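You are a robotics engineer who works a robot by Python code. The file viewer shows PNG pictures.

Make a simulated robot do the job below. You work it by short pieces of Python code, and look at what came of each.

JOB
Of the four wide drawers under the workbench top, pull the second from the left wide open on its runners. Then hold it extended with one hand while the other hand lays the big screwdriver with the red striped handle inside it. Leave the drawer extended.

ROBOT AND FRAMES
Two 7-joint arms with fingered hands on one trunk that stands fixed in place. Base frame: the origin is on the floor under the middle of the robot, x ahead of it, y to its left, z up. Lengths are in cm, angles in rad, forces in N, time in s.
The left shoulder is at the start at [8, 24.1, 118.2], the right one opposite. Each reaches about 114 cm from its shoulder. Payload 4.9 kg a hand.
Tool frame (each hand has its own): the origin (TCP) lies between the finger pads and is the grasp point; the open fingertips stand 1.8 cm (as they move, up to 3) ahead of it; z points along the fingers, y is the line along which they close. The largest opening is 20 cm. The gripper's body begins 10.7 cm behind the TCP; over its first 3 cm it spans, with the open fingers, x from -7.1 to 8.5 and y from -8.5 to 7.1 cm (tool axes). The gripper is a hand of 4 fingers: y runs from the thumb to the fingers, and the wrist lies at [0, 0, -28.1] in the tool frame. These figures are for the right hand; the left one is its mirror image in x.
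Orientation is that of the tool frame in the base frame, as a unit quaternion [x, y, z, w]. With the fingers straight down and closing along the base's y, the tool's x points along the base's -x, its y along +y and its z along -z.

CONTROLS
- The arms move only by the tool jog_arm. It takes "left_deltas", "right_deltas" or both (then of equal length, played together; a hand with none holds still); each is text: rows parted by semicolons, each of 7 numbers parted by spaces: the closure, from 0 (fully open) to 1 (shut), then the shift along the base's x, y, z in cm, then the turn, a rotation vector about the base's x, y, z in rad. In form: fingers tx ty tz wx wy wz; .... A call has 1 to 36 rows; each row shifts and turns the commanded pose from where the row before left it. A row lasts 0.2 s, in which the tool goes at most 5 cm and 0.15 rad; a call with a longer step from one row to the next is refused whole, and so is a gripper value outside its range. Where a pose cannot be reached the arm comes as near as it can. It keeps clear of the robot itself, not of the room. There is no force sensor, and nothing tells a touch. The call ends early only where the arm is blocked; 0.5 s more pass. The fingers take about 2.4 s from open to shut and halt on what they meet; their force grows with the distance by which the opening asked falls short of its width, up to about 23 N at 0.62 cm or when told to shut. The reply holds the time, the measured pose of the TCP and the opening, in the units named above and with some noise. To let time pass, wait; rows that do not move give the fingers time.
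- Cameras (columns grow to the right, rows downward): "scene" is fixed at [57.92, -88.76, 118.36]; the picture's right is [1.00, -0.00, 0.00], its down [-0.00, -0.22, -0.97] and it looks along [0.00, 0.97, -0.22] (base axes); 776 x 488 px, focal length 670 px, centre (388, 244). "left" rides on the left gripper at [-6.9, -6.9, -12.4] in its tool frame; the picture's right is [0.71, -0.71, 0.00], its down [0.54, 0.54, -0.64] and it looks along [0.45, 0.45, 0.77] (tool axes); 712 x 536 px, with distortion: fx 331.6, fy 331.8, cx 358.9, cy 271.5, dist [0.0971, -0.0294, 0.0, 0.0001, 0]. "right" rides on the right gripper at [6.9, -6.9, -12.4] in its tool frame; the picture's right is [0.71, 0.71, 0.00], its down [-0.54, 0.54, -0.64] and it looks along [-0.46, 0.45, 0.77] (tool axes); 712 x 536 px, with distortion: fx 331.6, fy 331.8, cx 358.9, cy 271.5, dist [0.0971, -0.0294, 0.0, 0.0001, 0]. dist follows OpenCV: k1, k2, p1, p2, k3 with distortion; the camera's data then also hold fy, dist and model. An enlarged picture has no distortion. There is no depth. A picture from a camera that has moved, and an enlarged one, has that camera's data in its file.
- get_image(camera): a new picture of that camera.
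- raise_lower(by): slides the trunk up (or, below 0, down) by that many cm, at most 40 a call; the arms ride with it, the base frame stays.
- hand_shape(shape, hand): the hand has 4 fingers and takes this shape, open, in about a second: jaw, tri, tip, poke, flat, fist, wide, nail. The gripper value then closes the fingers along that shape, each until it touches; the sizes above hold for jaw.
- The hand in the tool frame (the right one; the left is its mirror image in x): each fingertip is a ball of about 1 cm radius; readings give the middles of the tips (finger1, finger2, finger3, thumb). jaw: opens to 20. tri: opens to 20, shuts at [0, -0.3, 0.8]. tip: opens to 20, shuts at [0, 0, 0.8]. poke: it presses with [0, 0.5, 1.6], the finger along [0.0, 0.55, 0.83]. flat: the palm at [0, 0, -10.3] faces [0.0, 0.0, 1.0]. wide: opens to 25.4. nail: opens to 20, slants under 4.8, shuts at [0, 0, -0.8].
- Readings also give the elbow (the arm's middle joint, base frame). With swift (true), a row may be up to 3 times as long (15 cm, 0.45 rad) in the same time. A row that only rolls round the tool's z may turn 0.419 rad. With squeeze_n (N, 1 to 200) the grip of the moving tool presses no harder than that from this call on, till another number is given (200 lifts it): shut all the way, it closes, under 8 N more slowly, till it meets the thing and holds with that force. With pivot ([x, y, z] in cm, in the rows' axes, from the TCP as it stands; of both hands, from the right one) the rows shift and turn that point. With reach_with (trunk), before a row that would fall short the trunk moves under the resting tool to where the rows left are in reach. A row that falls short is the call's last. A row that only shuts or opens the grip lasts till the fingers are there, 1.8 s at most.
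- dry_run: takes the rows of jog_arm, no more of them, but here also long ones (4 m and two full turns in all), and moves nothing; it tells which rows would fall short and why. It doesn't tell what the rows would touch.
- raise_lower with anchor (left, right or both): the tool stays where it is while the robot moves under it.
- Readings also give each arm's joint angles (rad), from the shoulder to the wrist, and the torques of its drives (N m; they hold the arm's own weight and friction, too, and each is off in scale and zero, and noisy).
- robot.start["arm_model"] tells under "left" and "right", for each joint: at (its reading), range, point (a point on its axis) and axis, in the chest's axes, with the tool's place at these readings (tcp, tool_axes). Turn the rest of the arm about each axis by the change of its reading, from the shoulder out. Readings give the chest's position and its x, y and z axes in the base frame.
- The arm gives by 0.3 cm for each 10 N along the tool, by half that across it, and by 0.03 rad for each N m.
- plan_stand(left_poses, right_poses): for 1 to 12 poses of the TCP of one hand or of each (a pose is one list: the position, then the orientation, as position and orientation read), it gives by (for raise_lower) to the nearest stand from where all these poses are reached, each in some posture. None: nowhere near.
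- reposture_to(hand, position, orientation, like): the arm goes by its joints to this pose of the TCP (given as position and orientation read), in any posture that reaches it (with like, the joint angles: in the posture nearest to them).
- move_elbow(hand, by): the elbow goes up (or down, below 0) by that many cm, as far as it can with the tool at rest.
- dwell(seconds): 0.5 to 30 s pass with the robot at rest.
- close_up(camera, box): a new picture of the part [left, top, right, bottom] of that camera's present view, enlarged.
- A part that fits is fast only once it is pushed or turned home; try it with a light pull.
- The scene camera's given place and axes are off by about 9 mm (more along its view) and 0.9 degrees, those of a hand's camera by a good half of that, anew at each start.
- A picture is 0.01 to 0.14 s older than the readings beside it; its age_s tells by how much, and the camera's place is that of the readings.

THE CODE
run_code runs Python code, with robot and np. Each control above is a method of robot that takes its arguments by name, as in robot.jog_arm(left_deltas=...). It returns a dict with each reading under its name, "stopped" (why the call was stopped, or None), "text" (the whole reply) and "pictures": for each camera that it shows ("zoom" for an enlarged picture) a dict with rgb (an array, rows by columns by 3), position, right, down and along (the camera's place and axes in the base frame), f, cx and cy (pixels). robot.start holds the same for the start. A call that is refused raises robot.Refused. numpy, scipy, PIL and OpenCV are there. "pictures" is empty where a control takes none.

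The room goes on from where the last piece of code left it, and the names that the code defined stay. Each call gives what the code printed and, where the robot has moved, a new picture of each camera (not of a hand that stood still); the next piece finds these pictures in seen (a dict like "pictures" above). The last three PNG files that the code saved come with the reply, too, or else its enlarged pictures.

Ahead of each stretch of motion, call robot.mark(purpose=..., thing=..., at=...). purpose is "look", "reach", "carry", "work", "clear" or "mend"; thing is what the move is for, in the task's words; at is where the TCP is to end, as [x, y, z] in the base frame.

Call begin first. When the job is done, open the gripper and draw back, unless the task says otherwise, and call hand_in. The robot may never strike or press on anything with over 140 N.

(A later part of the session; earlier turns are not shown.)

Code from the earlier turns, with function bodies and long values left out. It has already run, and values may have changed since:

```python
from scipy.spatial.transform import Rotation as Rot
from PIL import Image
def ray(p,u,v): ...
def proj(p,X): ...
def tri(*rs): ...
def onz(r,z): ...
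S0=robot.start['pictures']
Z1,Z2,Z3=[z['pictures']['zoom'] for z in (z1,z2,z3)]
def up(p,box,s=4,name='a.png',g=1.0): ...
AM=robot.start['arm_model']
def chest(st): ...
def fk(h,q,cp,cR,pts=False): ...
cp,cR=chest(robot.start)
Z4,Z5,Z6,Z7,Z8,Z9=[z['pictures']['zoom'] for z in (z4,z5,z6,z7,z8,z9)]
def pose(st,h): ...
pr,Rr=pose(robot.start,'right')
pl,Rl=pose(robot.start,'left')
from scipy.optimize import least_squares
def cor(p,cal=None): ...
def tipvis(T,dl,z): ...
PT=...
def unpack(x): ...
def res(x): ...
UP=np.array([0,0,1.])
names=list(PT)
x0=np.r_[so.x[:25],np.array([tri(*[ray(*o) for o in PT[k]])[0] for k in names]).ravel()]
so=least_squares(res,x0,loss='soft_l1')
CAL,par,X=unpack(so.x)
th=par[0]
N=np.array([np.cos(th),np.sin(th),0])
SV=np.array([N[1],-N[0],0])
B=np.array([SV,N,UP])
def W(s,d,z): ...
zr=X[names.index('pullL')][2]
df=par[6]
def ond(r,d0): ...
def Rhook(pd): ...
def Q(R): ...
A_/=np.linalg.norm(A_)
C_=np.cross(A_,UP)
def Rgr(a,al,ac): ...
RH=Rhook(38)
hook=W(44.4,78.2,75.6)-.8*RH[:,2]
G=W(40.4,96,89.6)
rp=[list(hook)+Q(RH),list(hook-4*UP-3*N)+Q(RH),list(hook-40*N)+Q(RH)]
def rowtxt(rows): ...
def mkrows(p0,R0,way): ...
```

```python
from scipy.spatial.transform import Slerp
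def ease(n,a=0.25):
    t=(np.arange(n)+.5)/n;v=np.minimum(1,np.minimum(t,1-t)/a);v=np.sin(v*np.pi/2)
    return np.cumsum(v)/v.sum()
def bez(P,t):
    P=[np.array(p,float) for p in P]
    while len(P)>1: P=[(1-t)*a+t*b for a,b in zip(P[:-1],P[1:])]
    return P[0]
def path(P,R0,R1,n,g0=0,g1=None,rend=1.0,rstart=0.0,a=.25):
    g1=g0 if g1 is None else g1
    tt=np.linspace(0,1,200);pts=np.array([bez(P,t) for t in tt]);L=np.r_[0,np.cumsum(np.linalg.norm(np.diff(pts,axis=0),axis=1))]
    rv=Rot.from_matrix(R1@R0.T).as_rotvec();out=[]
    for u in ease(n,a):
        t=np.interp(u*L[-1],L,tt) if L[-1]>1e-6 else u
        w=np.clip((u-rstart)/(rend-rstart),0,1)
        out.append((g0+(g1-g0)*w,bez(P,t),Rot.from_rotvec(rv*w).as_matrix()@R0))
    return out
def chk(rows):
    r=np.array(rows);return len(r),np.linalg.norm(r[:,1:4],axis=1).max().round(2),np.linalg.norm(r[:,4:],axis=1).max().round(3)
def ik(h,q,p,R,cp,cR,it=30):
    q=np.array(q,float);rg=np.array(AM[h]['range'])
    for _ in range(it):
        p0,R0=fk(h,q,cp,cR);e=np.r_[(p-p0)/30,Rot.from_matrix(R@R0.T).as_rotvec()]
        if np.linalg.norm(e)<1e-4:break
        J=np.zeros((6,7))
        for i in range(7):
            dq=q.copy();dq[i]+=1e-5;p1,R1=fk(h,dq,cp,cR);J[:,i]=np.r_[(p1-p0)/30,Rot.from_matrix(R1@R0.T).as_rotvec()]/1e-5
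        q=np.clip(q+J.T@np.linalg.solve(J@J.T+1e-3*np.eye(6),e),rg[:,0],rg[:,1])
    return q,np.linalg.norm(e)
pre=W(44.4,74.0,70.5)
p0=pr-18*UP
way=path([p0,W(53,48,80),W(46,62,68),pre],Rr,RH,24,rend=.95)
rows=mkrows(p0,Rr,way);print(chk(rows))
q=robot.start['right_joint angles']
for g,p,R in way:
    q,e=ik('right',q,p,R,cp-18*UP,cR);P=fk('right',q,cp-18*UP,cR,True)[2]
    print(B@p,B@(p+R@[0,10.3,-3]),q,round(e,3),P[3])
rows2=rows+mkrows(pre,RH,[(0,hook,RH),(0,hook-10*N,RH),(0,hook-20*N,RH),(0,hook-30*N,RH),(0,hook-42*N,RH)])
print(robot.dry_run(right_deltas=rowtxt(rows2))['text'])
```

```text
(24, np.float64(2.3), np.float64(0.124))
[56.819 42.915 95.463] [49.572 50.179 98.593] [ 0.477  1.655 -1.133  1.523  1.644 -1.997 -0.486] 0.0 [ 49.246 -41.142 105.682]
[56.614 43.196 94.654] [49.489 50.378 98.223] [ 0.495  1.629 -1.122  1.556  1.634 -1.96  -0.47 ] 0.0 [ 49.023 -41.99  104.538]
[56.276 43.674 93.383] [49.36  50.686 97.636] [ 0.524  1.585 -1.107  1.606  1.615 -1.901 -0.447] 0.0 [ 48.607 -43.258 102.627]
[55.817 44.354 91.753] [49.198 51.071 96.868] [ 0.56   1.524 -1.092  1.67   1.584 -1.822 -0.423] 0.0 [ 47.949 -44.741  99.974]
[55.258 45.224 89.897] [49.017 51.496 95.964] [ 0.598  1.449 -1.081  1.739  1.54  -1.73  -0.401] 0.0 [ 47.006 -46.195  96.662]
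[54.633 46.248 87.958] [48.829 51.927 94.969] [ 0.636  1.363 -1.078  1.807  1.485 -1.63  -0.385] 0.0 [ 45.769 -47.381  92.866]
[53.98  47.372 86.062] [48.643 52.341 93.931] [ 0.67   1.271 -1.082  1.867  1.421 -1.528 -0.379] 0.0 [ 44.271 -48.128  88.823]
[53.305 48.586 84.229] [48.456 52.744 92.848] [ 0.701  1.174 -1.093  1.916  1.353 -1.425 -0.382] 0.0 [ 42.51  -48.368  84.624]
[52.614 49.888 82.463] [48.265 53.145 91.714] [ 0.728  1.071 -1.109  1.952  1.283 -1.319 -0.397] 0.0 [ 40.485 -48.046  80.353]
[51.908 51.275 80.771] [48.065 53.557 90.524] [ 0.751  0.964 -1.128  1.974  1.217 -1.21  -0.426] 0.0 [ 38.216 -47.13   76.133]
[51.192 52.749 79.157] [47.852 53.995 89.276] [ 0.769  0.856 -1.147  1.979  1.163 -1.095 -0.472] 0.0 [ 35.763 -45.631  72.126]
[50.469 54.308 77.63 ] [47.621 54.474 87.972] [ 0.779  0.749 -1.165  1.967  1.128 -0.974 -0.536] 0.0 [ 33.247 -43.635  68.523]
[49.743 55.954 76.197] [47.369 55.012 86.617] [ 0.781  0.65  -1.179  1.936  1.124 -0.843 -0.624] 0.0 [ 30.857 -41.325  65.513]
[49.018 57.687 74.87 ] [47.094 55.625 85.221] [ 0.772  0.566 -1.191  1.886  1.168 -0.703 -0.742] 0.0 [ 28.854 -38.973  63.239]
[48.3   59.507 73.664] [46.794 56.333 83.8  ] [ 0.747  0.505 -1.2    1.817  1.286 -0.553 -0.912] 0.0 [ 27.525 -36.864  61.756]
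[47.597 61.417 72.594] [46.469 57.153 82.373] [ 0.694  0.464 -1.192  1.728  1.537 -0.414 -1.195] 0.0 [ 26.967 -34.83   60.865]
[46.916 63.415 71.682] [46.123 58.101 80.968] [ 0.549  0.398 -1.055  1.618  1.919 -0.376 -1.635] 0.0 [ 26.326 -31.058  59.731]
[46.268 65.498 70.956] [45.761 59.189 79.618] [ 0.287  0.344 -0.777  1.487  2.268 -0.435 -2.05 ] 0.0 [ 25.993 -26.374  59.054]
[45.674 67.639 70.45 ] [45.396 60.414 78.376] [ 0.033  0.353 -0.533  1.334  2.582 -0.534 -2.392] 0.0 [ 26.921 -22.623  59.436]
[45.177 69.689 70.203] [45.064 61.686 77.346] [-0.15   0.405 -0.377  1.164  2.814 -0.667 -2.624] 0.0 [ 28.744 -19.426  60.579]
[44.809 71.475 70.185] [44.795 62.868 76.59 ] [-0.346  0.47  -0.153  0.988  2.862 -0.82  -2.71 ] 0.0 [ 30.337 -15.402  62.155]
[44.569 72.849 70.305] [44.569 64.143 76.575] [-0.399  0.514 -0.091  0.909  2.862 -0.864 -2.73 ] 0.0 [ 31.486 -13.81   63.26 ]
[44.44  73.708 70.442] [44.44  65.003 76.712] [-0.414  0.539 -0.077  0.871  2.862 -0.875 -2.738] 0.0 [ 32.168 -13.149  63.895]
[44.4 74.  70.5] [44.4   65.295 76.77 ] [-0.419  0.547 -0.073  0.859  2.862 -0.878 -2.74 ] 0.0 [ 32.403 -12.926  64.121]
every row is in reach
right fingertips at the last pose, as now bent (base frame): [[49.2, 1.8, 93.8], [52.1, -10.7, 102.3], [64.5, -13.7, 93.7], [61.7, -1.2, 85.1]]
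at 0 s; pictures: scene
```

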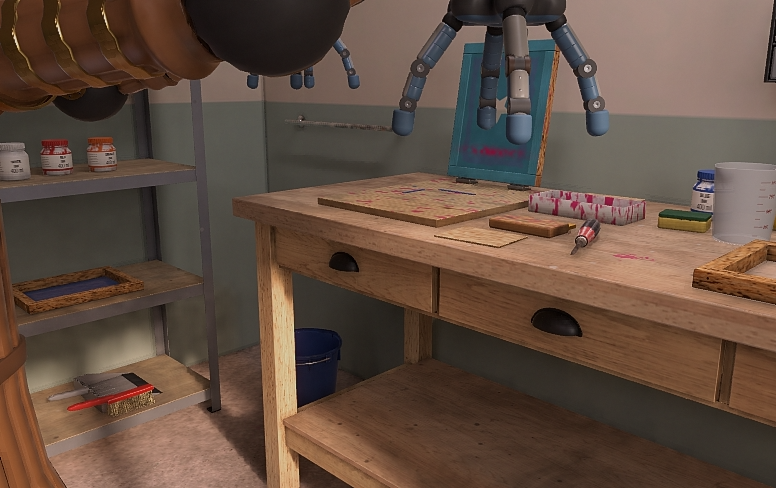

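```python
def show(r,hs=('left','right')):
    print('t',r['time'],'stopped',r['stopped'],'chest',r['chest position'])
    for h in hs:
        p,R=pose(r,h);print(h,p,'bench',B@p,'z',B@R[:,2],'w',r[h+'_grip_width'],'\n  q',r[h+'_joint angles'],'\n  tq',r[h+'_joint torques'],'elbow',r[h+'_elbow'],'\n  tips',r[h+'_fingertips'])
robot.mark(purpose='reach',thing='second drawer from the left',at=pre.tolist())
r=robot.hand_shape(shape='poke',hand='right');print(r['text'])
r=robot.raise_lower(by=-18);show(r)
p0,R0=pose(r,'right')
way=path([p0,W(53,48,80),W(46,62,68),pre],R0,RH,22,rend=.95)
rows=mkrows(p0,R0,way);print(chk(rows))
d=robot.dry_run(right_deltas=rowtxt(rows));print(d['text'])
if 'every row' in d['text']:
    r=robot.jog_arm(right_deltas=rowtxt(rows));show(r)
```

```text
time: 1.6
left_position: [38.77, 64.74, 118.2]
left_orientation: [0.001, 1.0, -0.001, -0.001]
left_grip_width: 20.0
left_shape: jaw
left_fingertips: [[-11.06, 0.01, 0.81], [-0.02, 10.9, 0.81], [11.09, -0.01, 0.83], [-0.03, -11.05, 0.8]]
left_joint angles: [-0.04, 1.934, 1.192, 1.868, -2.039, -1.801, -0.382]
left_joint torques: [-1.67, 29.84, -14.27, -7.11, -0.06, 0.17, 0.07]
left_elbow: [49.53, 26.5, 135.99]
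right_position: [70.48, -10.0, 113.75]
right_orientation: [0.0, 1.0, -0.001, -0.001]
right_grip_width: 0.0
right_shape: poke
right_fingertips: [[3.24, -0.02, -3.67], [0.04, 3.03, -3.57], [-3.22, 0.02, -3.63], [0.06, 0.39, 0.53]]
right_joint angles: [0.48, 1.667, -1.127, 1.532, 1.655, -2.014, -0.48]
right_joint torques: [-2.16, 29.73, 14.03, -0.94, 0.12, 0.26, 0.09]
right_elbow: [49.12, -41.39, 124.24]
trunk travel left (down, up): [-20.0, 64.0]
chest position: [0.74, 0.17, 118.16]
chest axes: [[1.0, 0.0, -0.0059], [0.0, 1.0, -0.0016], [0.0059, 0.0016, 1.0]]
t 4.4 stopped None chest [0.55, 0.15, 100.24]
left [ 38.65  64.62 100.51] bench [-18.409  73.011 100.51 ] z [-0.    -0.003 -1.   ] w 20.01 
  q [-0.042, 1.934, 1.19, 1.868, -2.037, -1.803, -0.38] 
  tq [-1.79, 29.36, -14.58, -6.78, 0.0, 0.26, 0.04] elbow [49.32, 26.26, 117.72] 
  tips [[-11.06, 0.01, 0.81], [-0.02, 10.9, 0.81], [11.09, -0.01, 0.83], [-0.03, -11.05, 0.8]]
right [ 70.49 -10.09  95.92] bench [56.952 42.745 95.92 ] z [ 0.001 -0.004 -1.   ] w 0.0 
  q [0.48, 1.669, -1.131, 1.529, 1.655, -2.012, -0.482] 
  tq [-1.1, 29.65, 12.36, -0.94, -0.06, 0.49, -0.13] elbow [49.26, -41.3, 106.42] 
  tips [[3.43, 0.0, -3.71], [-0.1, 3.36, -3.83], [-3.41, 0.03, -3.88], [0.03, 0.1, 0.84]]
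(22, np.float64(2.52), np.float64(0.135))
every row is in reach
right fingertips at the last pose, as now bent (base frame): [[79.1, 21.2, 68.1], [80.0, 17.3, 70.8], [83.8, 16.3, 68.1], [84.1, 21.3, 71.0]]
t 10.3 stopped None chest [0.61, 0.33, 100.21]
left [ 38.69  64.61 100.46] bench [-18.374  73.033 100.46 ] z [-0.    -0.003 -1.   ] w 20.01 
  q [-0.045, 1.934, 1.189, 1.869, -2.039, -1.803, -0.379] 
  tq [-1.51, 30.22, -15.01, -6.7, -0.05, 0.15, 0.02] elbow [49.45, 26.41, 117.69] 
  tips [[-11.06, 0.01, 0.81], [-0.02, 10.9, 0.81], [11.09, -0.01, 0.83], [-0.03, -11.05, 0.8]]
right [83.51 20.76 70.37] bench [44.325 73.758 70.37 ] z [0.003 0.784 0.62 ] w 0.0 
  q [-0.456, 0.529, 0.002, 0.89, 2.805, -0.878, -2.716] 
  tq [-1.57, 31.05, -0.28, 13.55, 0.59, -1.3, 0.08] elbow [31.14, -12.78, 63.81] 
  tips [[3.43, 0.0, -3.71], [-0.1, 3.36, -3.83], [-3.41, 0.03, -3.88], [0.03, 0.1, 0.84]]
at 10 s; pictures: scene, right, left
```

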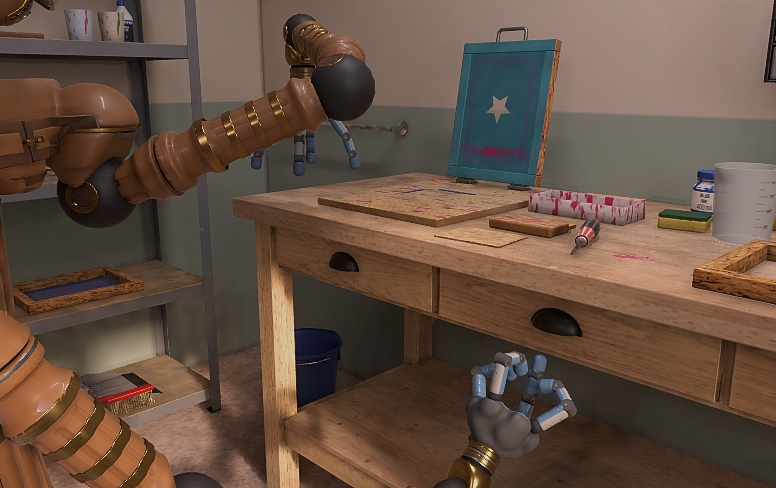

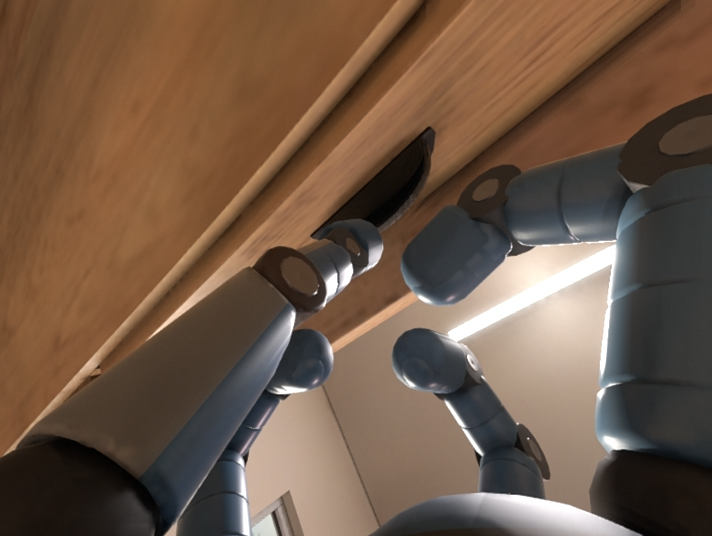

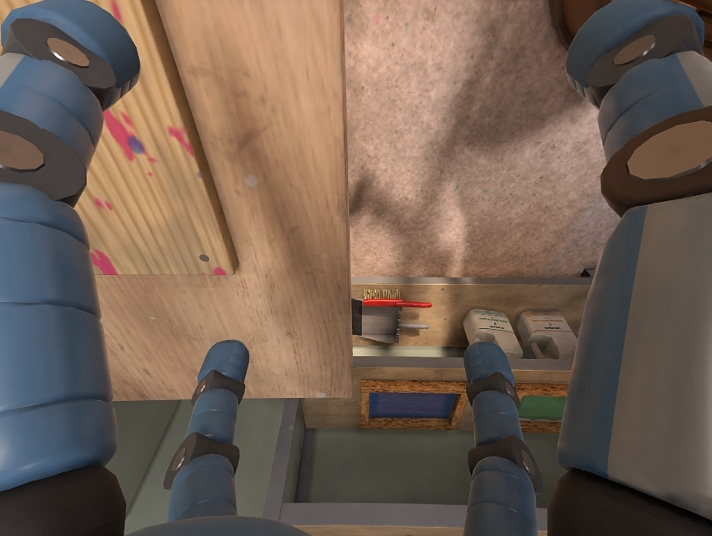

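```python
st1=r;S1=dict(seen)
for k in S1:S1[k]['cam']=k
def zoom(c,box,save=None,g=1):
    p=robot.close_up(camera=c,box=box)['pictures']['zoom'];p['cam']=c
    if save: Image.fromarray((255*(p['rgb']/255.)**g).astype(np.uint8)).save(save)
    return p
Y1=zoom('right',[290,115,460,285],'y1.png',.55)
Y2=zoom('scene',[450,295,610,465],'y2.png',.7)
p1,R1=pose(st1,'right');T1=np.array(st1['right_fingertips'])
print(proj(cor(Y1),[W(39.27,79.15,75.12),W(49.52,79.15,75.12),W(44.4,76.67,75.12),p1+R1@T1[3]]))
print(proj(cor(Y2),p1+T1@R1.T))
```

```text
[[522.415  49.477]
 [143.936 393.468]
 [369.81  341.535]
 [305.298 419.411]]
[[331.897 227.802]
 [361.867 216.751]
 [427.017 265.054]
 [413.999 183.286]]
at 10 s; pictures: y1.png, y2.png
```

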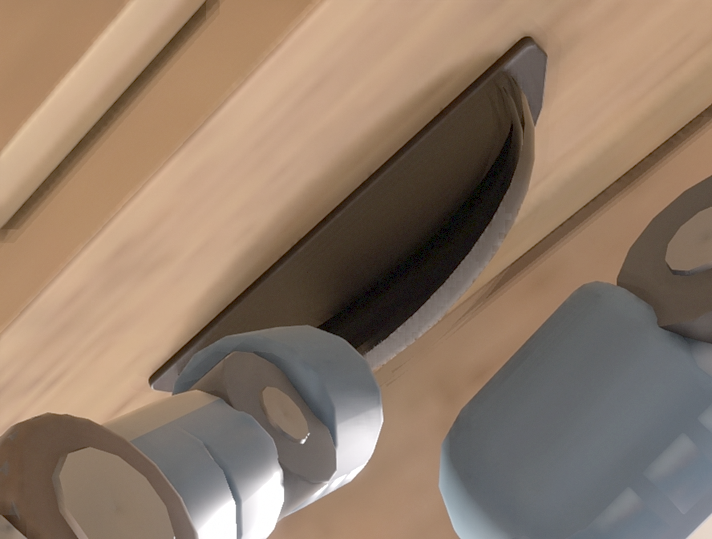

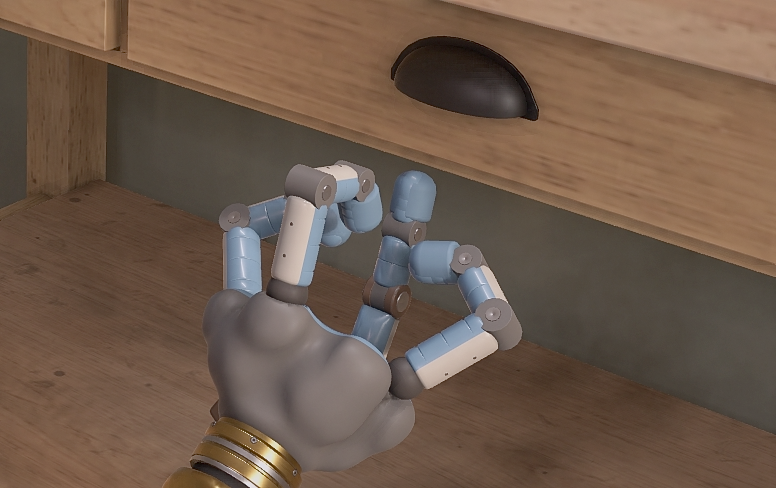

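```python
PT['pullL']=[(Z1,247,257),(Z7,603,259),(Y1,544,54)]
PT['pullR']=[(Z1,492,327),(Z7,84,259),(Y1,154,390)]
def res2(x):
    cal,par,X=unpack(x)
    e=list((proj(cor(Y2,cal),p1+R1@(T1[3]+[0,-.1,-.35]))[0]-[414,191])/3)+list((proj(cor(Y1,cal),p1+R1@(T1[3]+[0,-.1,-.35]))[0]-[298,412])/10)
    return np.r_[res(x),e]
so=least_squares(res2,so.x,loss='soft_l1');CAL,par,X=unpack(so.x);print(CAL,par,so.cost);print(np.round(res2(so.x),1))
for k,P in zip(names,X): print(k,B@P)
zr=X[names.index('pullL')][2]
for nm,u,v in[('back',527,37),('back',330,213),('back',150,380),('platefront',505,72),('platefront',340,220),('in',366,354),('in',400,324),('in',440,287),('in',480,235),('in',510,180),('out',376,367),('out',420,337),('out',470,288),('out',510,228),('out',533,160)]:
    print(nm,B@onz(ray(cor(Y1),u,v),zr))
print('tip',B@(p1+R1@T1[3]))
```

```text
{'scene': array([-0.081, -0.084,  1.354, -0.012, -0.003,  0.001]), 'right': array([-0.142,  0.152,  0.548,  0.004,  0.006, -0.001]), 'left': array([ 0.106, -0.218,  0.291,  0.004,  0.002,  0.   ])} [ 0.785 73.597 88.067 83.403  0.217  1.681 79.219] 12.728624315968155
[-0.2 -0.2  1.5 -1.2 -0.3  0.1 -0.5  0.6  1.1  0.7  1.  -0.3  0.4 -0.8  0.6  0.8  0.3  0.1  0.2 -0.2  0.3 -0.4  0.3  0.   0.2  0.  -0.   0.2  0.1  0.4 -0.2
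  0.2 -0.  -0.  -0.1  0.  -0.1  0.2  0.2  0.3 -0.1  0.2  0.   0.2  0.1  0.1  0.1  0.1 -0.   0.1 -0.1 -0.4  0.2 -0.2  0.2 -1.  -1.  -0.4 -0.8 -0.6 -0.6 -0.5
  1.2  0.   0.5  0.2  0.5  0.7  0.7 -0.8 -0.3 -0.6 -0.6  0.   0.6  0.   0.3  0.2 -0.   0.1  0.   0.3 -0.1  0.2 -0.1  0.3 -0.2 -0.  -0.6  0.3 -0.4  0.4  1.
 -0.5 -0.4 -0.3 -0.   0.3  0.5 -0.5 -0.9 -0.1  0.3  0.9  0.  -0.   0.4  0.1  0.1 -0.2 -0.6 -0.2 -0.5  0.1  0.6 -0.   0.2  0.2 -0.7  0.2  0.1  0.2 -1.   0.2
 -0.1  0.2 -0.1 -0.   0.1 -0.1 -0.8 -0.1  0.5  0.4  1.3]
spot [45.932 74.339 88.066]
spot2 [49.203 81.448 88.082]
pink [49.296 88.555 88.063]
spot3 [52.96  96.167 88.084]
spot4 [ 41.353 116.449  88.075]
tip [45.294 81.238 88.904]
collar [42.564 89.005 89.393]
pullL [39.109 78.959 75.394]
pullR [49.42  79.079 75.345]
corner [-51.218  73.768  88.069]
board [-27.286  83.718  89.85 ]
drR [71.723 79.198 71.177]
dr3 [73.812 79.201 71.065]
sq [ 34.46  101.254  89.592]
back [39.167 79.416 75.394]
back [43.941 79.468 75.394]
back [49.44  79.411 75.394]
platefront [39.798 79.186 75.394]
platefront [43.837 79.198 75.394]
in [44.745 76.605 75.394]
in [43.857 76.643 75.394]
in [42.837 76.713 75.394]
in [41.717 77.011 75.394]
in [40.755 77.47  75.394]
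out [44.699 76.261 75.394]
out [43.651 76.178 75.394]
out [42.377 76.319 75.394]
out [41.209 76.742 75.394]
out [40.245 77.48  75.394]
tip [44.297 74.355 70.97 ]
at 10 s; pictures: none, as the robot has not moved
```

```python
th=par[0];N=np.array([np.cos(th),np.sin(th),0]);SV=np.array([N[1],-N[0],0]);B=np.array([SV,N,UP]);print(N)
off=RH@T1[3]
tgt=W(44.27,78.0,76.3)-off
robot.mark(purpose='reach',thing='cup pull of the second drawer',at=tgt.tolist())
way=path([p1,W(44.27,77.2,72.0)-off,W(44.27,77.75,73.8)-off,tgt],R1,RH,8,a=.45)
rows=mkrows(p1,R1,way);print(chk(rows))
r=robot.jog_arm(right_deltas=rowtxt(rows));show(r,['right'])
p,R=pose(r,'right');print('tip',B@(p+R@np.array(r['right_fingertips'][3])),'err',B@(p-tgt))
Y3=zoom('right',[270,170,460,340],'y1.png',.55)
Y4=zoom('scene',[490,290,620,390],'y2.png',.7)
```

```text
[0.708 0.707 0.   ]
(8, np.float64(1.27), np.float64(0.001))
t 12.3 stopped None chest [0.66, 0.37, 100.2]
right [86.13 23.37 75.78] bench [44.314 77.465 75.78 ] z [-0.001  0.789  0.614] w 0.0 
  q [-0.627, 0.618, 0.326, 0.902, 2.512, -0.834, -2.571] 
  tq [-1.89, 34.98, -1.09, 16.02, 1.35, -2.11, -0.13] elbow [32.26, -7.95, 65.8] 
  tips [[3.43, 0.0, -3.71], [-0.1, 3.36, -3.83], [-3.41, 0.03, -3.88], [0.03, -0.32, 1.03]]
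tip [44.283 78.474 76.16 ] err [0.014 0.065 0.076]
at 12 s; pictures: scene, right, y1.png, y2.png
```

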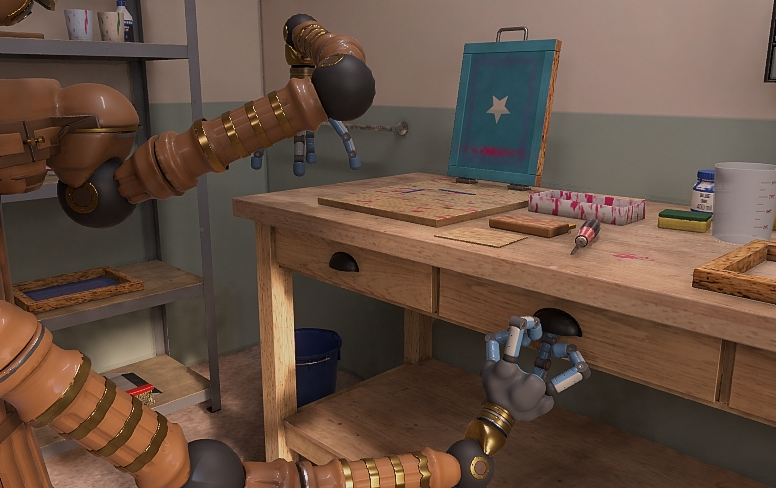

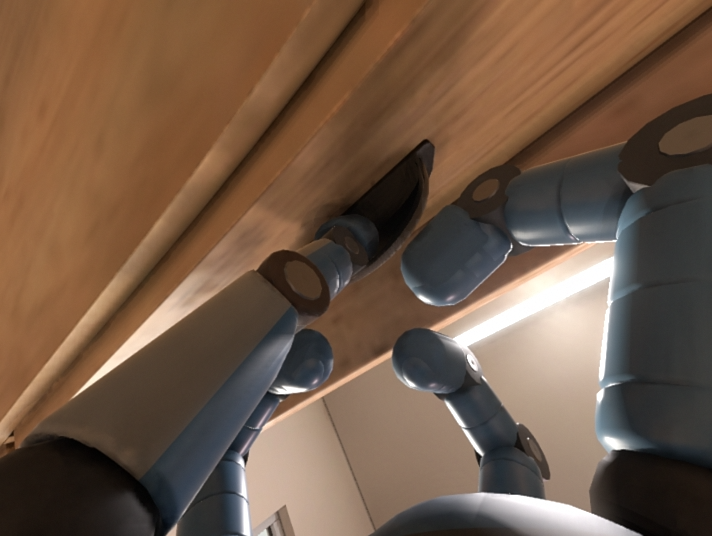

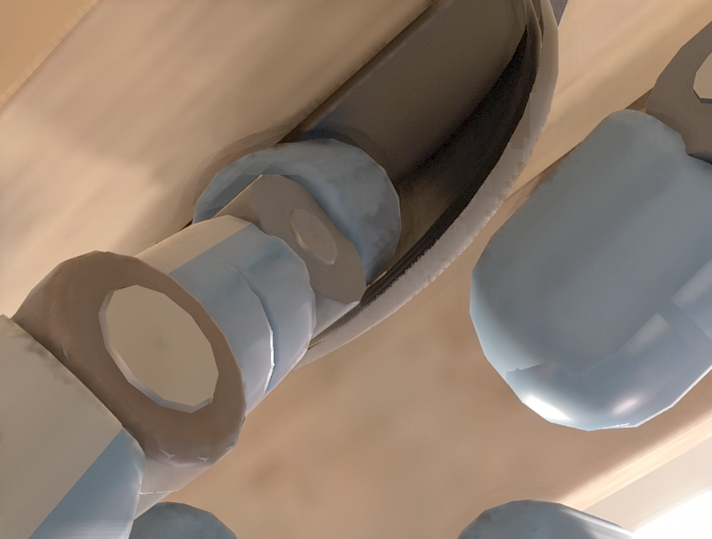

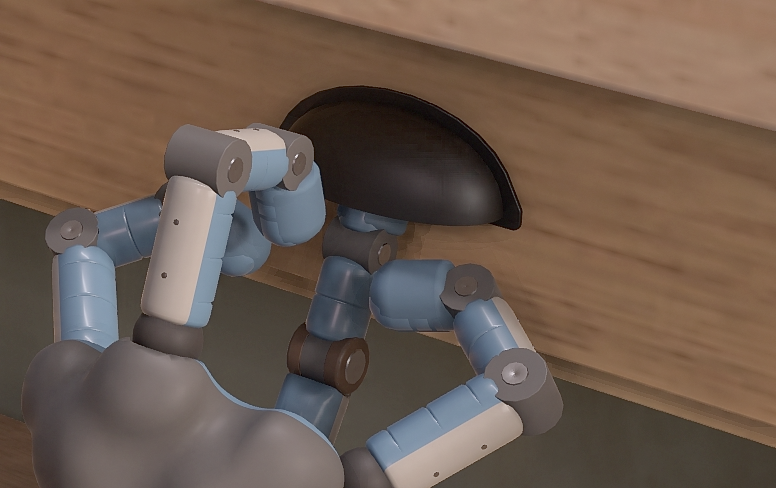

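```python
print('back corner',B@onz(ray(cor(Z4),592,8),88.07))
cmdR=tgt.copy()
full=mkrows(cmdR,RH,path([cmdR,cmdR-45*N],RH,RH,24))
print(robot.dry_run(right_deltas=rowtxt(full))['text'])
end=cmdR-22*N
robot.mark(purpose='work',thing='second drawer from the left',at=end.tolist())
rows=mkrows(cmdR,RH,path([cmdR,end],RH,RH,16,a=.35));print(chk(rows))
r=robot.jog_arm(right_deltas=rowtxt(rows));show(r,['right']);cmdR=end
p,R=pose(r,'right');print('tip',B@(p+R@np.array(r['right_fingertips'][3])),'err',B@(p-cmdR))
```

```text
back corner [-50.477 146.136  88.07 ]
every row is in reach
right fingertips at the last pose, as now bent (base frame): [[49.8, -8.1, 73.5], [50.7, -12.0, 76.2], [54.6, -13.0, 73.4], [55.0, -7.7, 76.2]]
(16, np.float64(1.84), np.float64(0.0))
t 15.9 stopped None chest [0.6, 0.31, 100.17]
right [70.71  7.99 75.8 ] bench [44.304 55.686 75.8  ] z [0.001 0.79  0.613] w 0.0 
  q [-0.681, 0.096, 0.377, 1.649, 2.463, -0.663, -2.295] 
  tq [-1.57, 18.95, 0.05, 17.98, 1.76, -2.01, -0.13] elbow [15.53, -20.34, 56.14] 
  tips [[3.43, 0.0, -3.71], [-0.1, 3.36, -3.83], [-3.41, 0.03, -3.88], [-0.01, -0.03, 0.82]]
tip [44.315 56.352 76.279] err [0.004 0.286 0.096]
at 16 s; pictures: scene, right
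```

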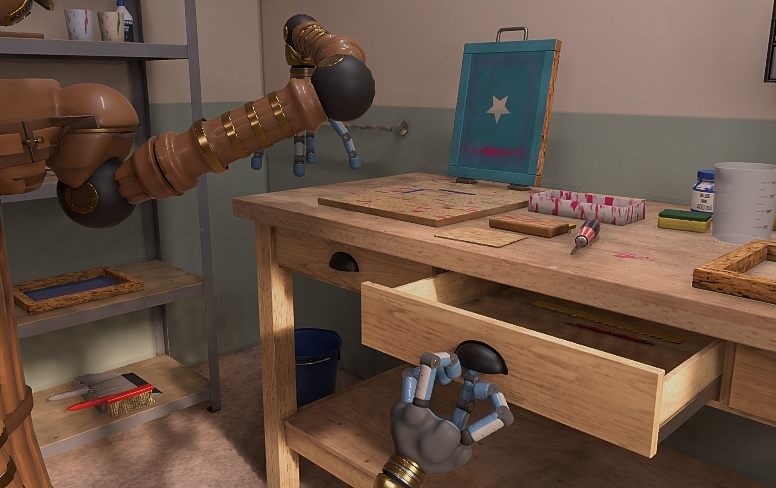

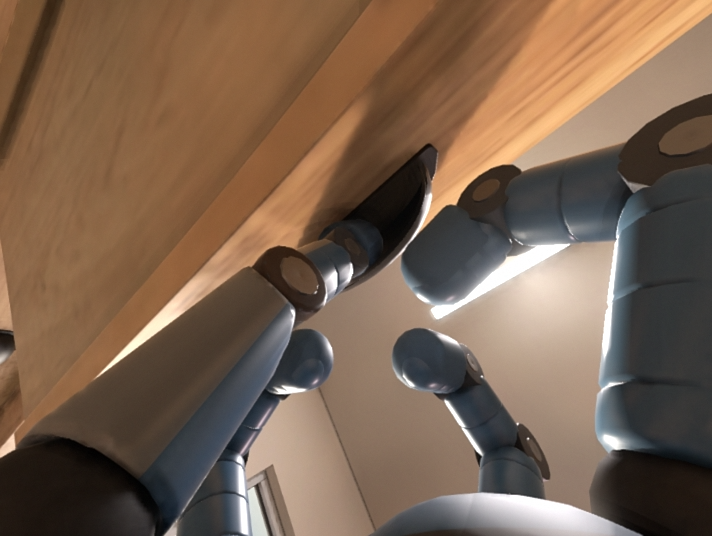

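```python
st2=r;S2=dict(seen)
Y5=zoom('scene',[620,320,760,470],'y1.png',.6)
Y6=zoom('scene',[350,250,730,420],'y2.png',.6)
Y7=zoom('right',[0,0,300,460],'y3.png',.7)
```

```text
at 16 s; pictures: y1.png, y2.png, y3.png
```

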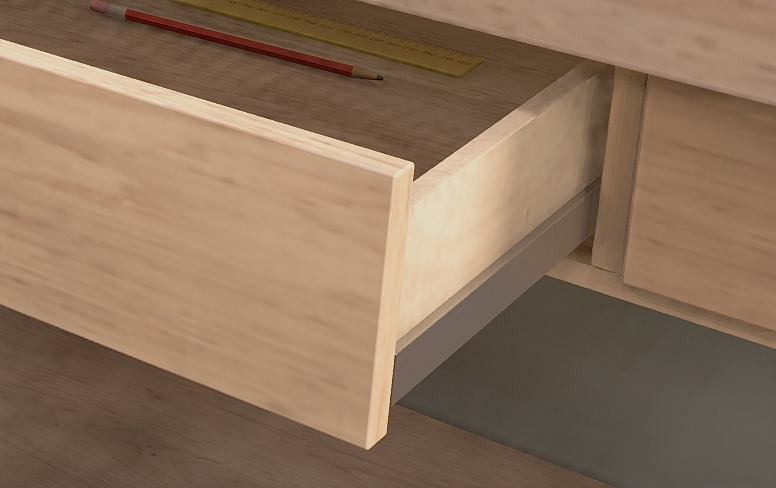

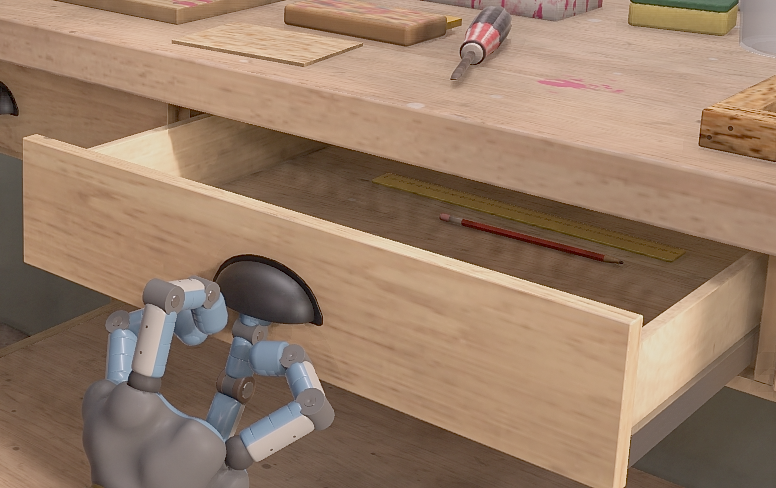

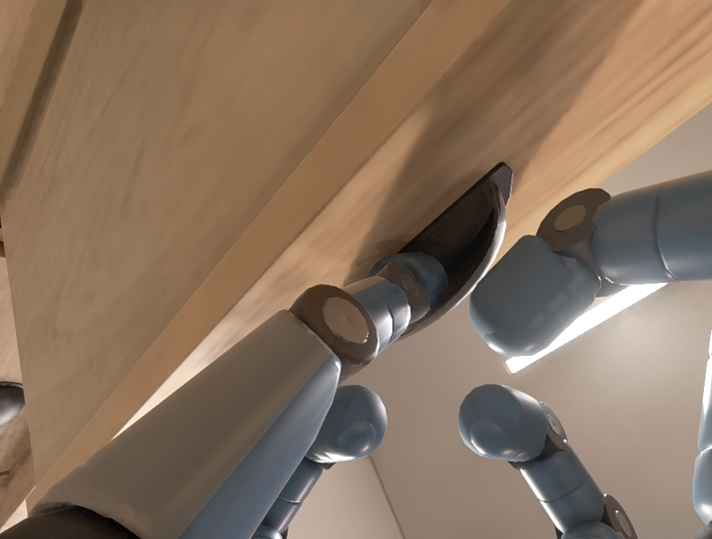

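```python
def ons(r,s0):
    o,d=r;return o+d*(s0-o@SV)/(d@SV)
print('front top right',B@ons(ray(cor(Y5),394,175),71.72),B@ons(ray(cor(Y5),413,164),71.72),B@ons(ray(cor(Y5),368,449),71.72))
print('front top left',B@ond(ray(cor(Y6),23,138),57.5))
for z in(72,73):
    print(z,[ (B@onz(ray(cor(Y6),u,v),z)).round(1) for u,v in[(330,146),(215,186),(372,180),(386,173),(672,261),(685,251),(440,216),(622,262)]])
print('side top',B@ons(ray(cor(Y6),205,115),18.5),B@ons(ray(cor(Y6),90,148),18.5))
```

```text
front top right [71.72  57.217 82.831] [71.72  58.935 82.734] [71.72  57.377 71.11 ]
front top left [16.967 57.5   82.735]
72 [array([ 17.8, 103.6,  72. ]), array([17.5, 83.7, 72. ]), array([27.9, 96.8, 72. ]), array([27.6, 99.8, 72. ]), array([59.2, 96.5, 72. ]), array([59.1, 99.8, 72. ]), array([38.6, 92.2, 72. ]), array([56.2, 93.2, 72. ])]
73 [array([ 19.7, 100.9,  73. ]), array([19.3, 81.5, 73. ]), array([29.5, 94.3, 73. ]), array([29.3, 97.2, 73. ]), array([60.1, 94. , 73. ]), array([60. , 97.1, 73. ]), array([40. , 89.8, 73. ]), array([57.2, 90.7, 73. ])]
side top [18.5   80.688 80.441] [18.5   64.381 80.62 ]
at 16 s; pictures: none, as the robot has not moved
```

```python
def pull(dist,n):
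    global cmdR,r
    end=cmdR-dist*N
    rows=mkrows(cmdR,RH,path([cmdR,end],RH,RH,n,a=.35))
    r=robot.jog_arm(right_deltas=rowtxt(rows));cmdR=end
    p,R=pose(r,'right');tp=np.array(r['right_fingertips'][3])
    print('ext',round((tgt-cmdR)@N,1),'stop',r['stopped'],'tip',B@(p+R@tp),tp,'err',B@(p-cmdR),'tq',r['right_joint torques'])
    return (p+R@tp-cmdR-off)@N
robot.mark(purpose='work',thing='second drawer from the left',at=(cmdR-10*N).tolist())
print(pull(10,8));show(r,['right'])
Y6=zoom('scene',[310,250,730,488],'y2.png',.6)
```

```text
ext 32.0 stop None tip [44.302 46.213 76.358] [0.01 0.11 0.82] err [0.012 0.231 0.066] tq [0.57, 11.67, 1.03, 18.67, 1.81, -1.94, -0.08]
0.21256463229623285
t 17.9 stopped None chest [0.57, 0.28, 100.17]
right [63.6   0.88 75.77] bench [44.312 45.631 75.77 ] z [-0.     0.791  0.611] w 0.0 
  q [-0.649, -0.117, 0.38, 1.861, 2.512, -0.663, -2.253] 
  tq [0.57, 11.67, 1.03, 18.67, 1.81, -1.94, -0.08] elbow [7.91, -26.19, 55.23] 
  tips [[3.43, 0.0, -3.71], [-0.1, 3.36, -3.83], [-3.41, 0.03, -3.88], [0.01, 0.11, 0.82]]
at 18 s; pictures: scene, right, y2.png
```

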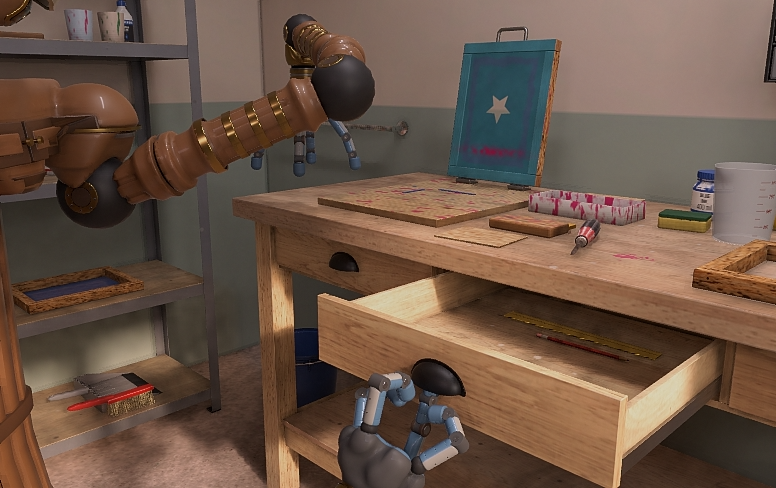

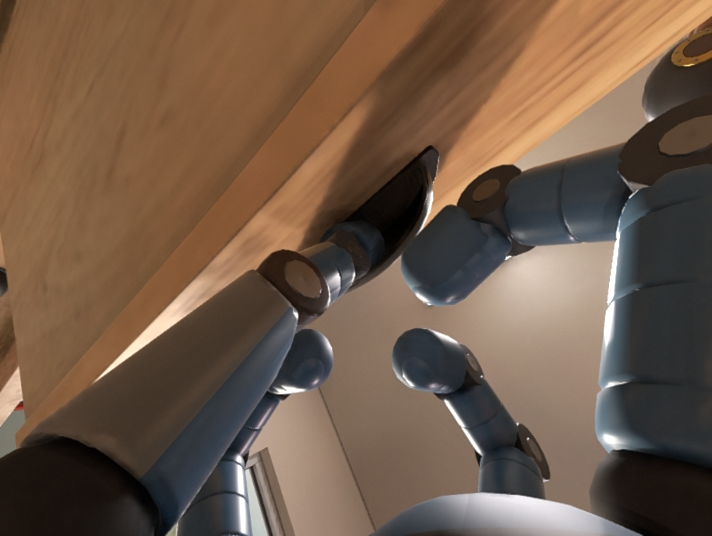

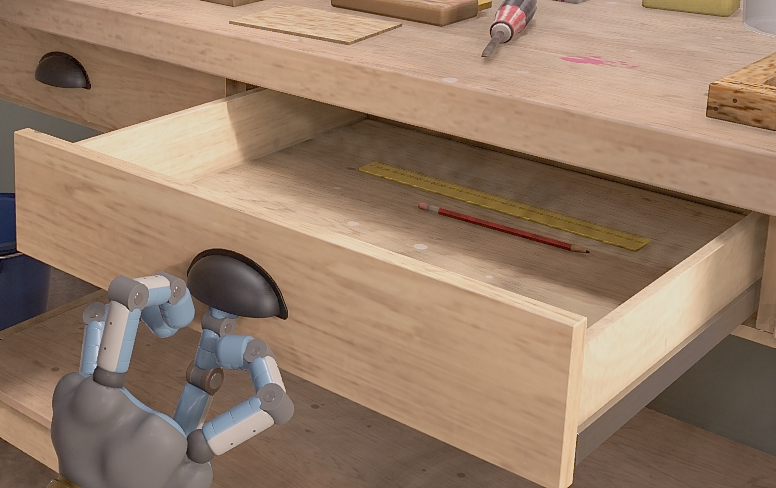

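```python
print([ (B@onz(ray(cor(Y6),u,v),72.6)).round(1) for u,v in[(368,118),(600,177),(740,211)]])
print(robot.dry_run(right_deltas=rowtxt(mkrows(cmdR,RH,path([cmdR,cmdR-22*N],RH,RH,12))))['text'])
robot.mark(purpose='work',thing='second drawer from the left',at=(cmdR-12*N).tolist())
for dist in(4,2,2,2,2):
    lag=pull(dist,3 if dist>2 else 2);print(round(lag,2))
    if lag>0.65 or r['stopped']: break
show(r,['right'])
```

```text
[array([ 18.9, 101.1,  72.6]), array([ 48.6, 101.1,  72.6]), array([ 62.8, 101.6,  72.6])]
every row is in reach
right fingertips at the last pose, as now bent (base frame): [[43.4, -14.5, 73.5], [44.4, -18.3, 76.2], [48.2, -19.3, 73.4], [48.4, -14.3, 76.4]]
ext 36.0 stop None tip [44.296 42.229 76.238] [ 0.05 -0.04  0.8 ] err [0.044 0.172 0.076] tq [-0.03, 10.93, -0.23, 18.7, 1.91, -2.29, -0.13]
0.23
ext 38.0 stop None tip [44.205 40.249 76.11 ] [0.05 0.07 0.73] err [-0.047  0.313 -0.094] tq [-2.97, 8.82, -0.15, 17.99, 1.64, -2.58, -0.19]
0.25
ext 40.0 stop None tip [44.156 38.203 76.213] [0.05 0.07 0.73] err [-0.095  0.269  0.006] tq [-0.9, 8.36, 0.01, 17.31, 1.54, -2.08, -0.17]
0.2
ext 42.0 stop None tip [44.346 36.063 76.123] [-0.06 -0.05  0.82] err [-0.015 -0.015 -0.044] tq [-0.61, 4.76, 1.76, 17.81, 1.76, -1.73, -0.08]
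0.06
ext 44.0 stop None tip [44.317 34.409 76.282] [-0.06 -0.05  0.82] err [-0.042  0.331  0.116] tq [0.39, 5.45, 2.92, 18.49, 1.81, -1.8, 0.0]
0.41
t 22.3 stopped None chest [0.43, 0.17, 100.13]
right [55.14 -7.49 75.82] bench [44.258 33.73  75.82 ] z [-0.001  0.791  0.612] w 0.0 
  q [-0.585, -0.363, 0.4, 2.047, 2.602, -0.726, -2.234] 
  tq [0.39, 5.45, 2.92, 18.49, 1.81, -1.8, 0.0] elbow [-1.29, -32.19, 57.01] 
  tips [[3.43, 0.0, -3.71], [-0.1, 3.36, -3.83], [-3.41, 0.03, -3.88], [-0.06, -0.05, 0.82]]
at 22 s; pictures: scene, right
```

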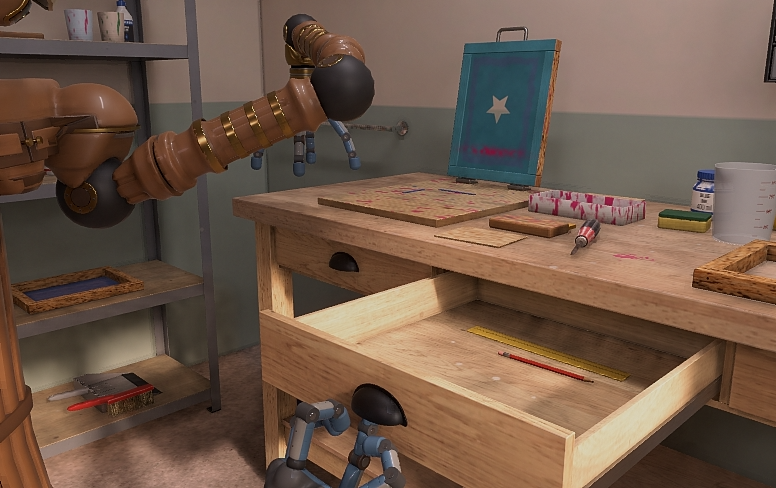

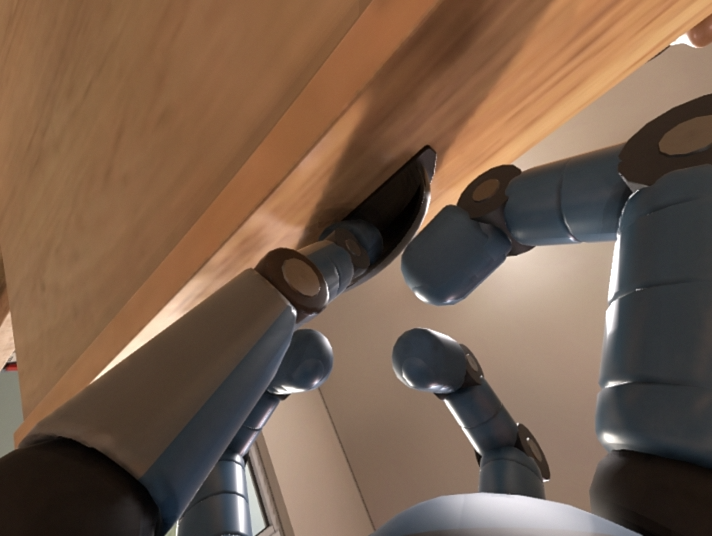

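```python
robot.mark(purpose='work',thing='second drawer from the left',at=(cmdR-5*N).tolist())
for dist in(1.7,1.7,1.7):
    lag=pull(dist,2);print(round(lag,2))
    if lag>0.65 or r['stopped']: break
show(r,['right'])
Y5=zoom('scene',[540,320,776,488],'y1.png',.6)
```

```text
ext 45.7 stop None tip [44.405 32.486 76.202] [-0.06 -0.05  0.82] err [0.045 0.107 0.036] tq [-1.27, 4.73, 1.26, 18.78, 2.09, -2.3, 0.03]
0.19
ext 47.4 stop None tip [44.335 30.723 76.264] [-0.02  0.07  0.83] err [ 0.018  0.11  -0.004] tq [-0.63, 4.35, 1.69, 17.39, 2.28, -1.78, 0.09]
0.12
ext 49.1 stop None tip [44.341 29.204 76.287] [-0.03  0.    0.83] err [0.012 0.247 0.076] tq [-1.78, 2.24, 2.85, 16.39, 2.4, -1.47, -0.16]
0.3
t 24.9 stopped None chest [0.4, 0.23, 100.16]
right [ 51.51 -11.19  75.78] bench [44.312 28.547 75.78 ] z [-0.002  0.792  0.611] w 0.0 
  q [-0.454, -0.447, 0.361, 2.103, 2.578, -0.805, -2.168] 
  tq [-1.78, 2.24, 2.85, 16.39, 2.4, -1.47, -0.16] elbow [-5.96, -32.35, 57.99] 
  tips [[3.43, 0.0, -3.71], [-0.1, 3.36, -3.83], [-3.41, 0.03, -3.88], [-0.03, 0.0, 0.83]]
at 25 s; pictures: scene, right, y1.png
```

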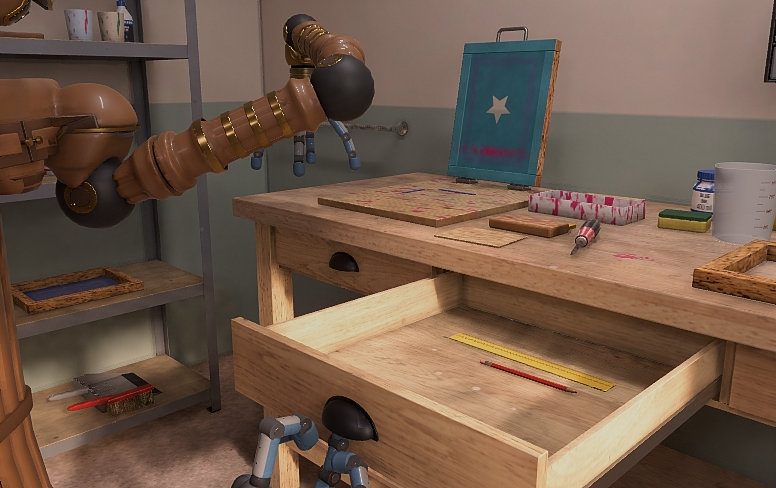

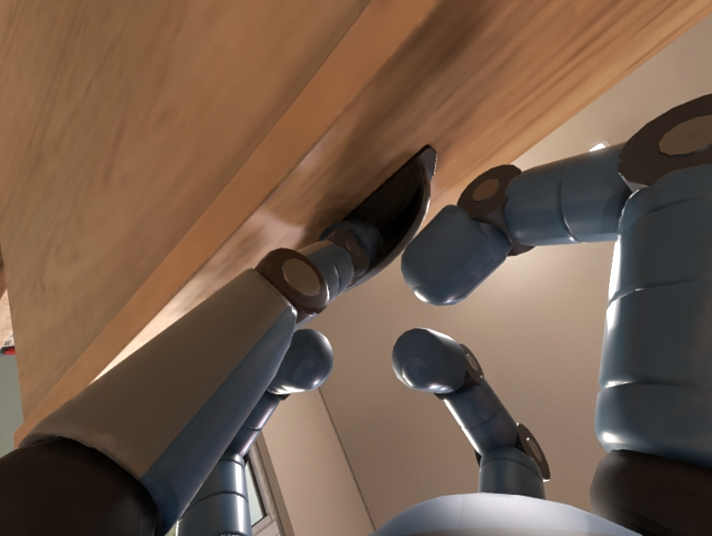

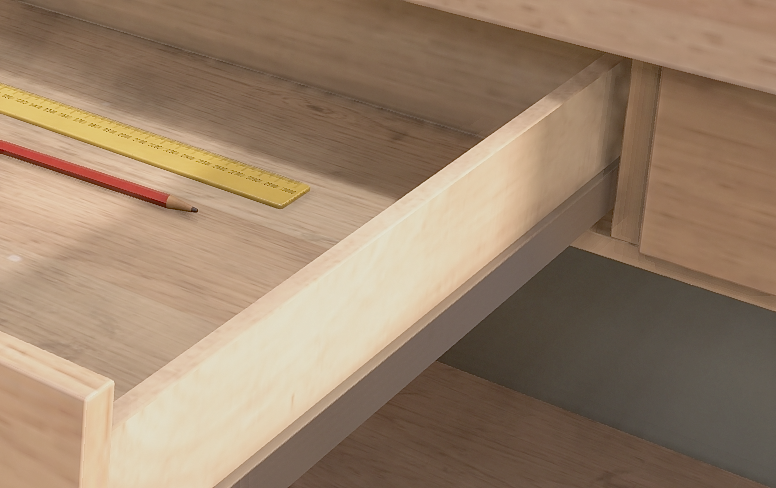

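```python
robot.mark(purpose='work',thing='second drawer from the left',at=(cmdR-3*N).tolist())
for dist in(1.6,1.4,1.4):
    lag=pull(dist,2);print(round(lag,2))
    if lag>0.6 or r['stopped']: break
show(r,['right'])
```

```text
ext 50.7 stop None tip [44.417 27.811 76.188] [ 0.   -0.22  0.93] err [0.119 0.242 0.086] tq [-0.31, -0.22, 3.56, 18.3, 2.93, -1.47, 0.06]
0.51
ext 52.1 stop None tip [44.328 27.801 76.062] [-0.03 -1.1   1.28] err [-0.     0.815  0.436] tq [3.69, -4.9, 7.24, 16.87, 3.77, -3.12, -0.36]
1.9
t 26.7 stopped None chest [0.52, 0.32, 100.17]
right [ 49.78 -12.9   76.14] bench [44.3   26.115 76.14 ] z [-0.002  0.788  0.616] w 0.0 
  q [-0.426, -0.489, 0.37, 2.129, 2.592, -0.838, -2.152] 
  tq [3.69, -4.9, 7.24, 16.87, 3.77, -3.12, -0.36] elbow [-7.35, -32.61, 59.13] 
  tips [[3.43, 0.0, -3.71], [-0.1, 3.36, -3.83], [-3.41, 0.03, -3.88], [-0.03, -1.1, 1.28]]
at 27 s; pictures: scene, right
```

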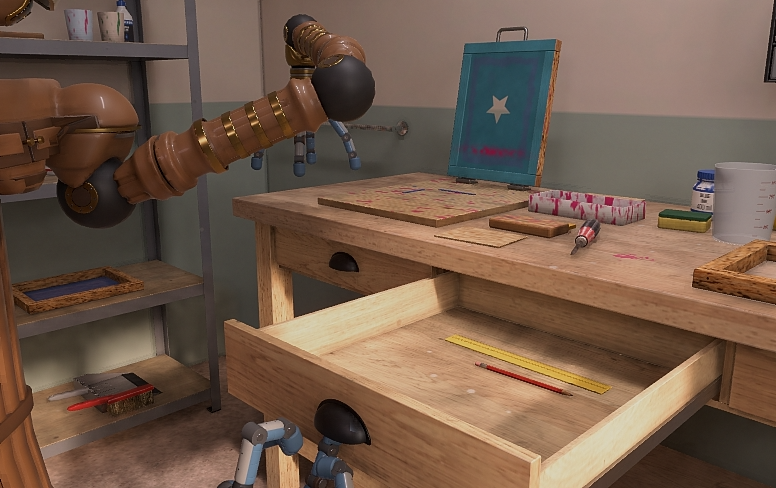

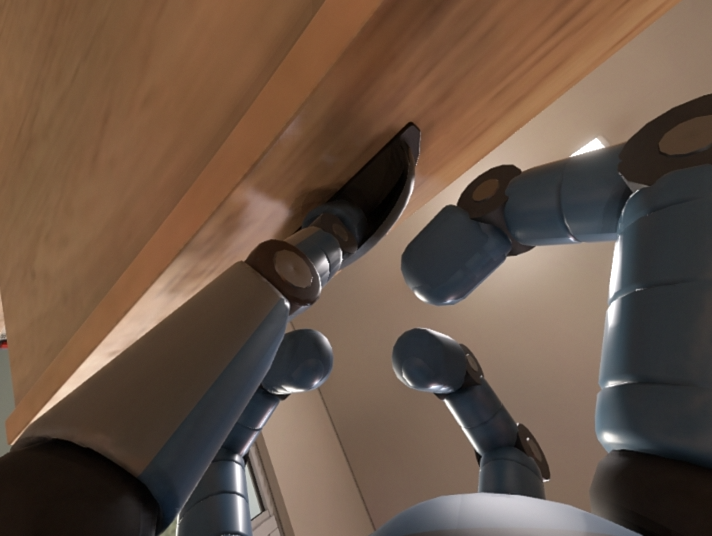

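```python
for nm,u,v in[('butt',360,480),('redend',318,368),('wL',289,400),('wR',392,385),('collar',283,236),('sqz corner',461,440),('sqz',515,255),('sqz2',480,405)]:
    print(nm,B@onz(ray(cor(Z9),u,v),89.8))
Pb=tri(ray(cor(Z9),358,465),ray(cor(Z2),355,215))[0];print('butt',B@Pb)
for nm,u,v in[('tray fr',498,223),('tray fl',40,153),('tray br',606,190),('sponge',668,233),('sqz fr',140,283),('sqz br',236,256)]:
    print(nm,B@onz(ray(cor(Z2),u,v),88.07))
print('tray top',B@ond(ray(cor(Z2),500,137),(B@onz(ray(cor(Z2),498,223),88.07))[1]))
print('sqz top',B@ond(ray(cor(Z2),140,237),(B@onz(ray(cor(Z2),140,283),88.07))[1]))
print('jug',B@onz(ray(cor(S0['scene']),740,243),88.07))
G=W(40.3,95.6,89.9)
robot.mark(purpose='reach',thing='big screwdriver with the red striped handle',at=G.tolist())
r=robot.hand_shape(shape='tip',hand='left');show(r)
```

```text
butt [ 37.689 103.625  89.8  ]
redend [40.393 96.068 89.8  ]
wL [41.062 98.119 89.8  ]
wR [37.711 97.154 89.8  ]
collar [42.7   88.363 89.8  ]
sqz corner [ 34.624 100.815  89.8  ]
sqz [35.241 89.408 89.8  ]
sqz2 [34.45  98.461 89.8  ]
butt [ 38.12  101.68   90.188]
tray fr [ 38.601 113.57   88.07 ]
tray fl [ 14.998 113.305  88.07 ]
tray br [ 38.724 123.958  88.07 ]
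sponge [ 44.809 116.79   88.07 ]
sqz fr [33.747 92.361 88.07 ]
sqz br [33.89  99.555 88.07 ]
tray top [ 38.368 113.57   91.891]
sqz top [33.628 92.361 89.965]
jug [ 61.856 114.35   88.07 ]
t 27.6 stopped None chest [0.54, 0.34, 100.17]
left [ 38.67  64.82 100.24] bench [-18.551  73.163 100.24 ] z [ 0.001 -0.004 -1.   ] w 20.01 
  q [-0.042, 1.932, 1.19, 1.868, -2.037, -1.803, -0.379] 
  tq [-1.35, 30.69, -15.26, -7.17, -0.08, 0.19, -0.02] elbow [49.37, 26.2, 117.64] 
  tips [[-14.41, -0.03, -1.31], [-0.02, 10.9, 0.81], [14.39, -0.01, -1.28], [-0.03, -11.05, 0.8]]
right [ 49.9  -12.81  75.93] bench [44.321 26.263 75.93 ] z [-0.001  0.786  0.618] w 0.0 
  q [-0.424, -0.485, 0.367, 2.128, 2.592, -0.838, -2.154] 
  tq [3.72, -4.38, 6.83, 18.57, 4.22, -3.92, -0.24] elbow [-7.37, -32.78, 58.86] 
  tips [[3.43, 0.0, -3.71], [-0.1, 3.36, -3.83], [-3.41, 0.03, -3.88], [0.02, -0.91, 1.2]]
at 28 s; pictures: scene
```

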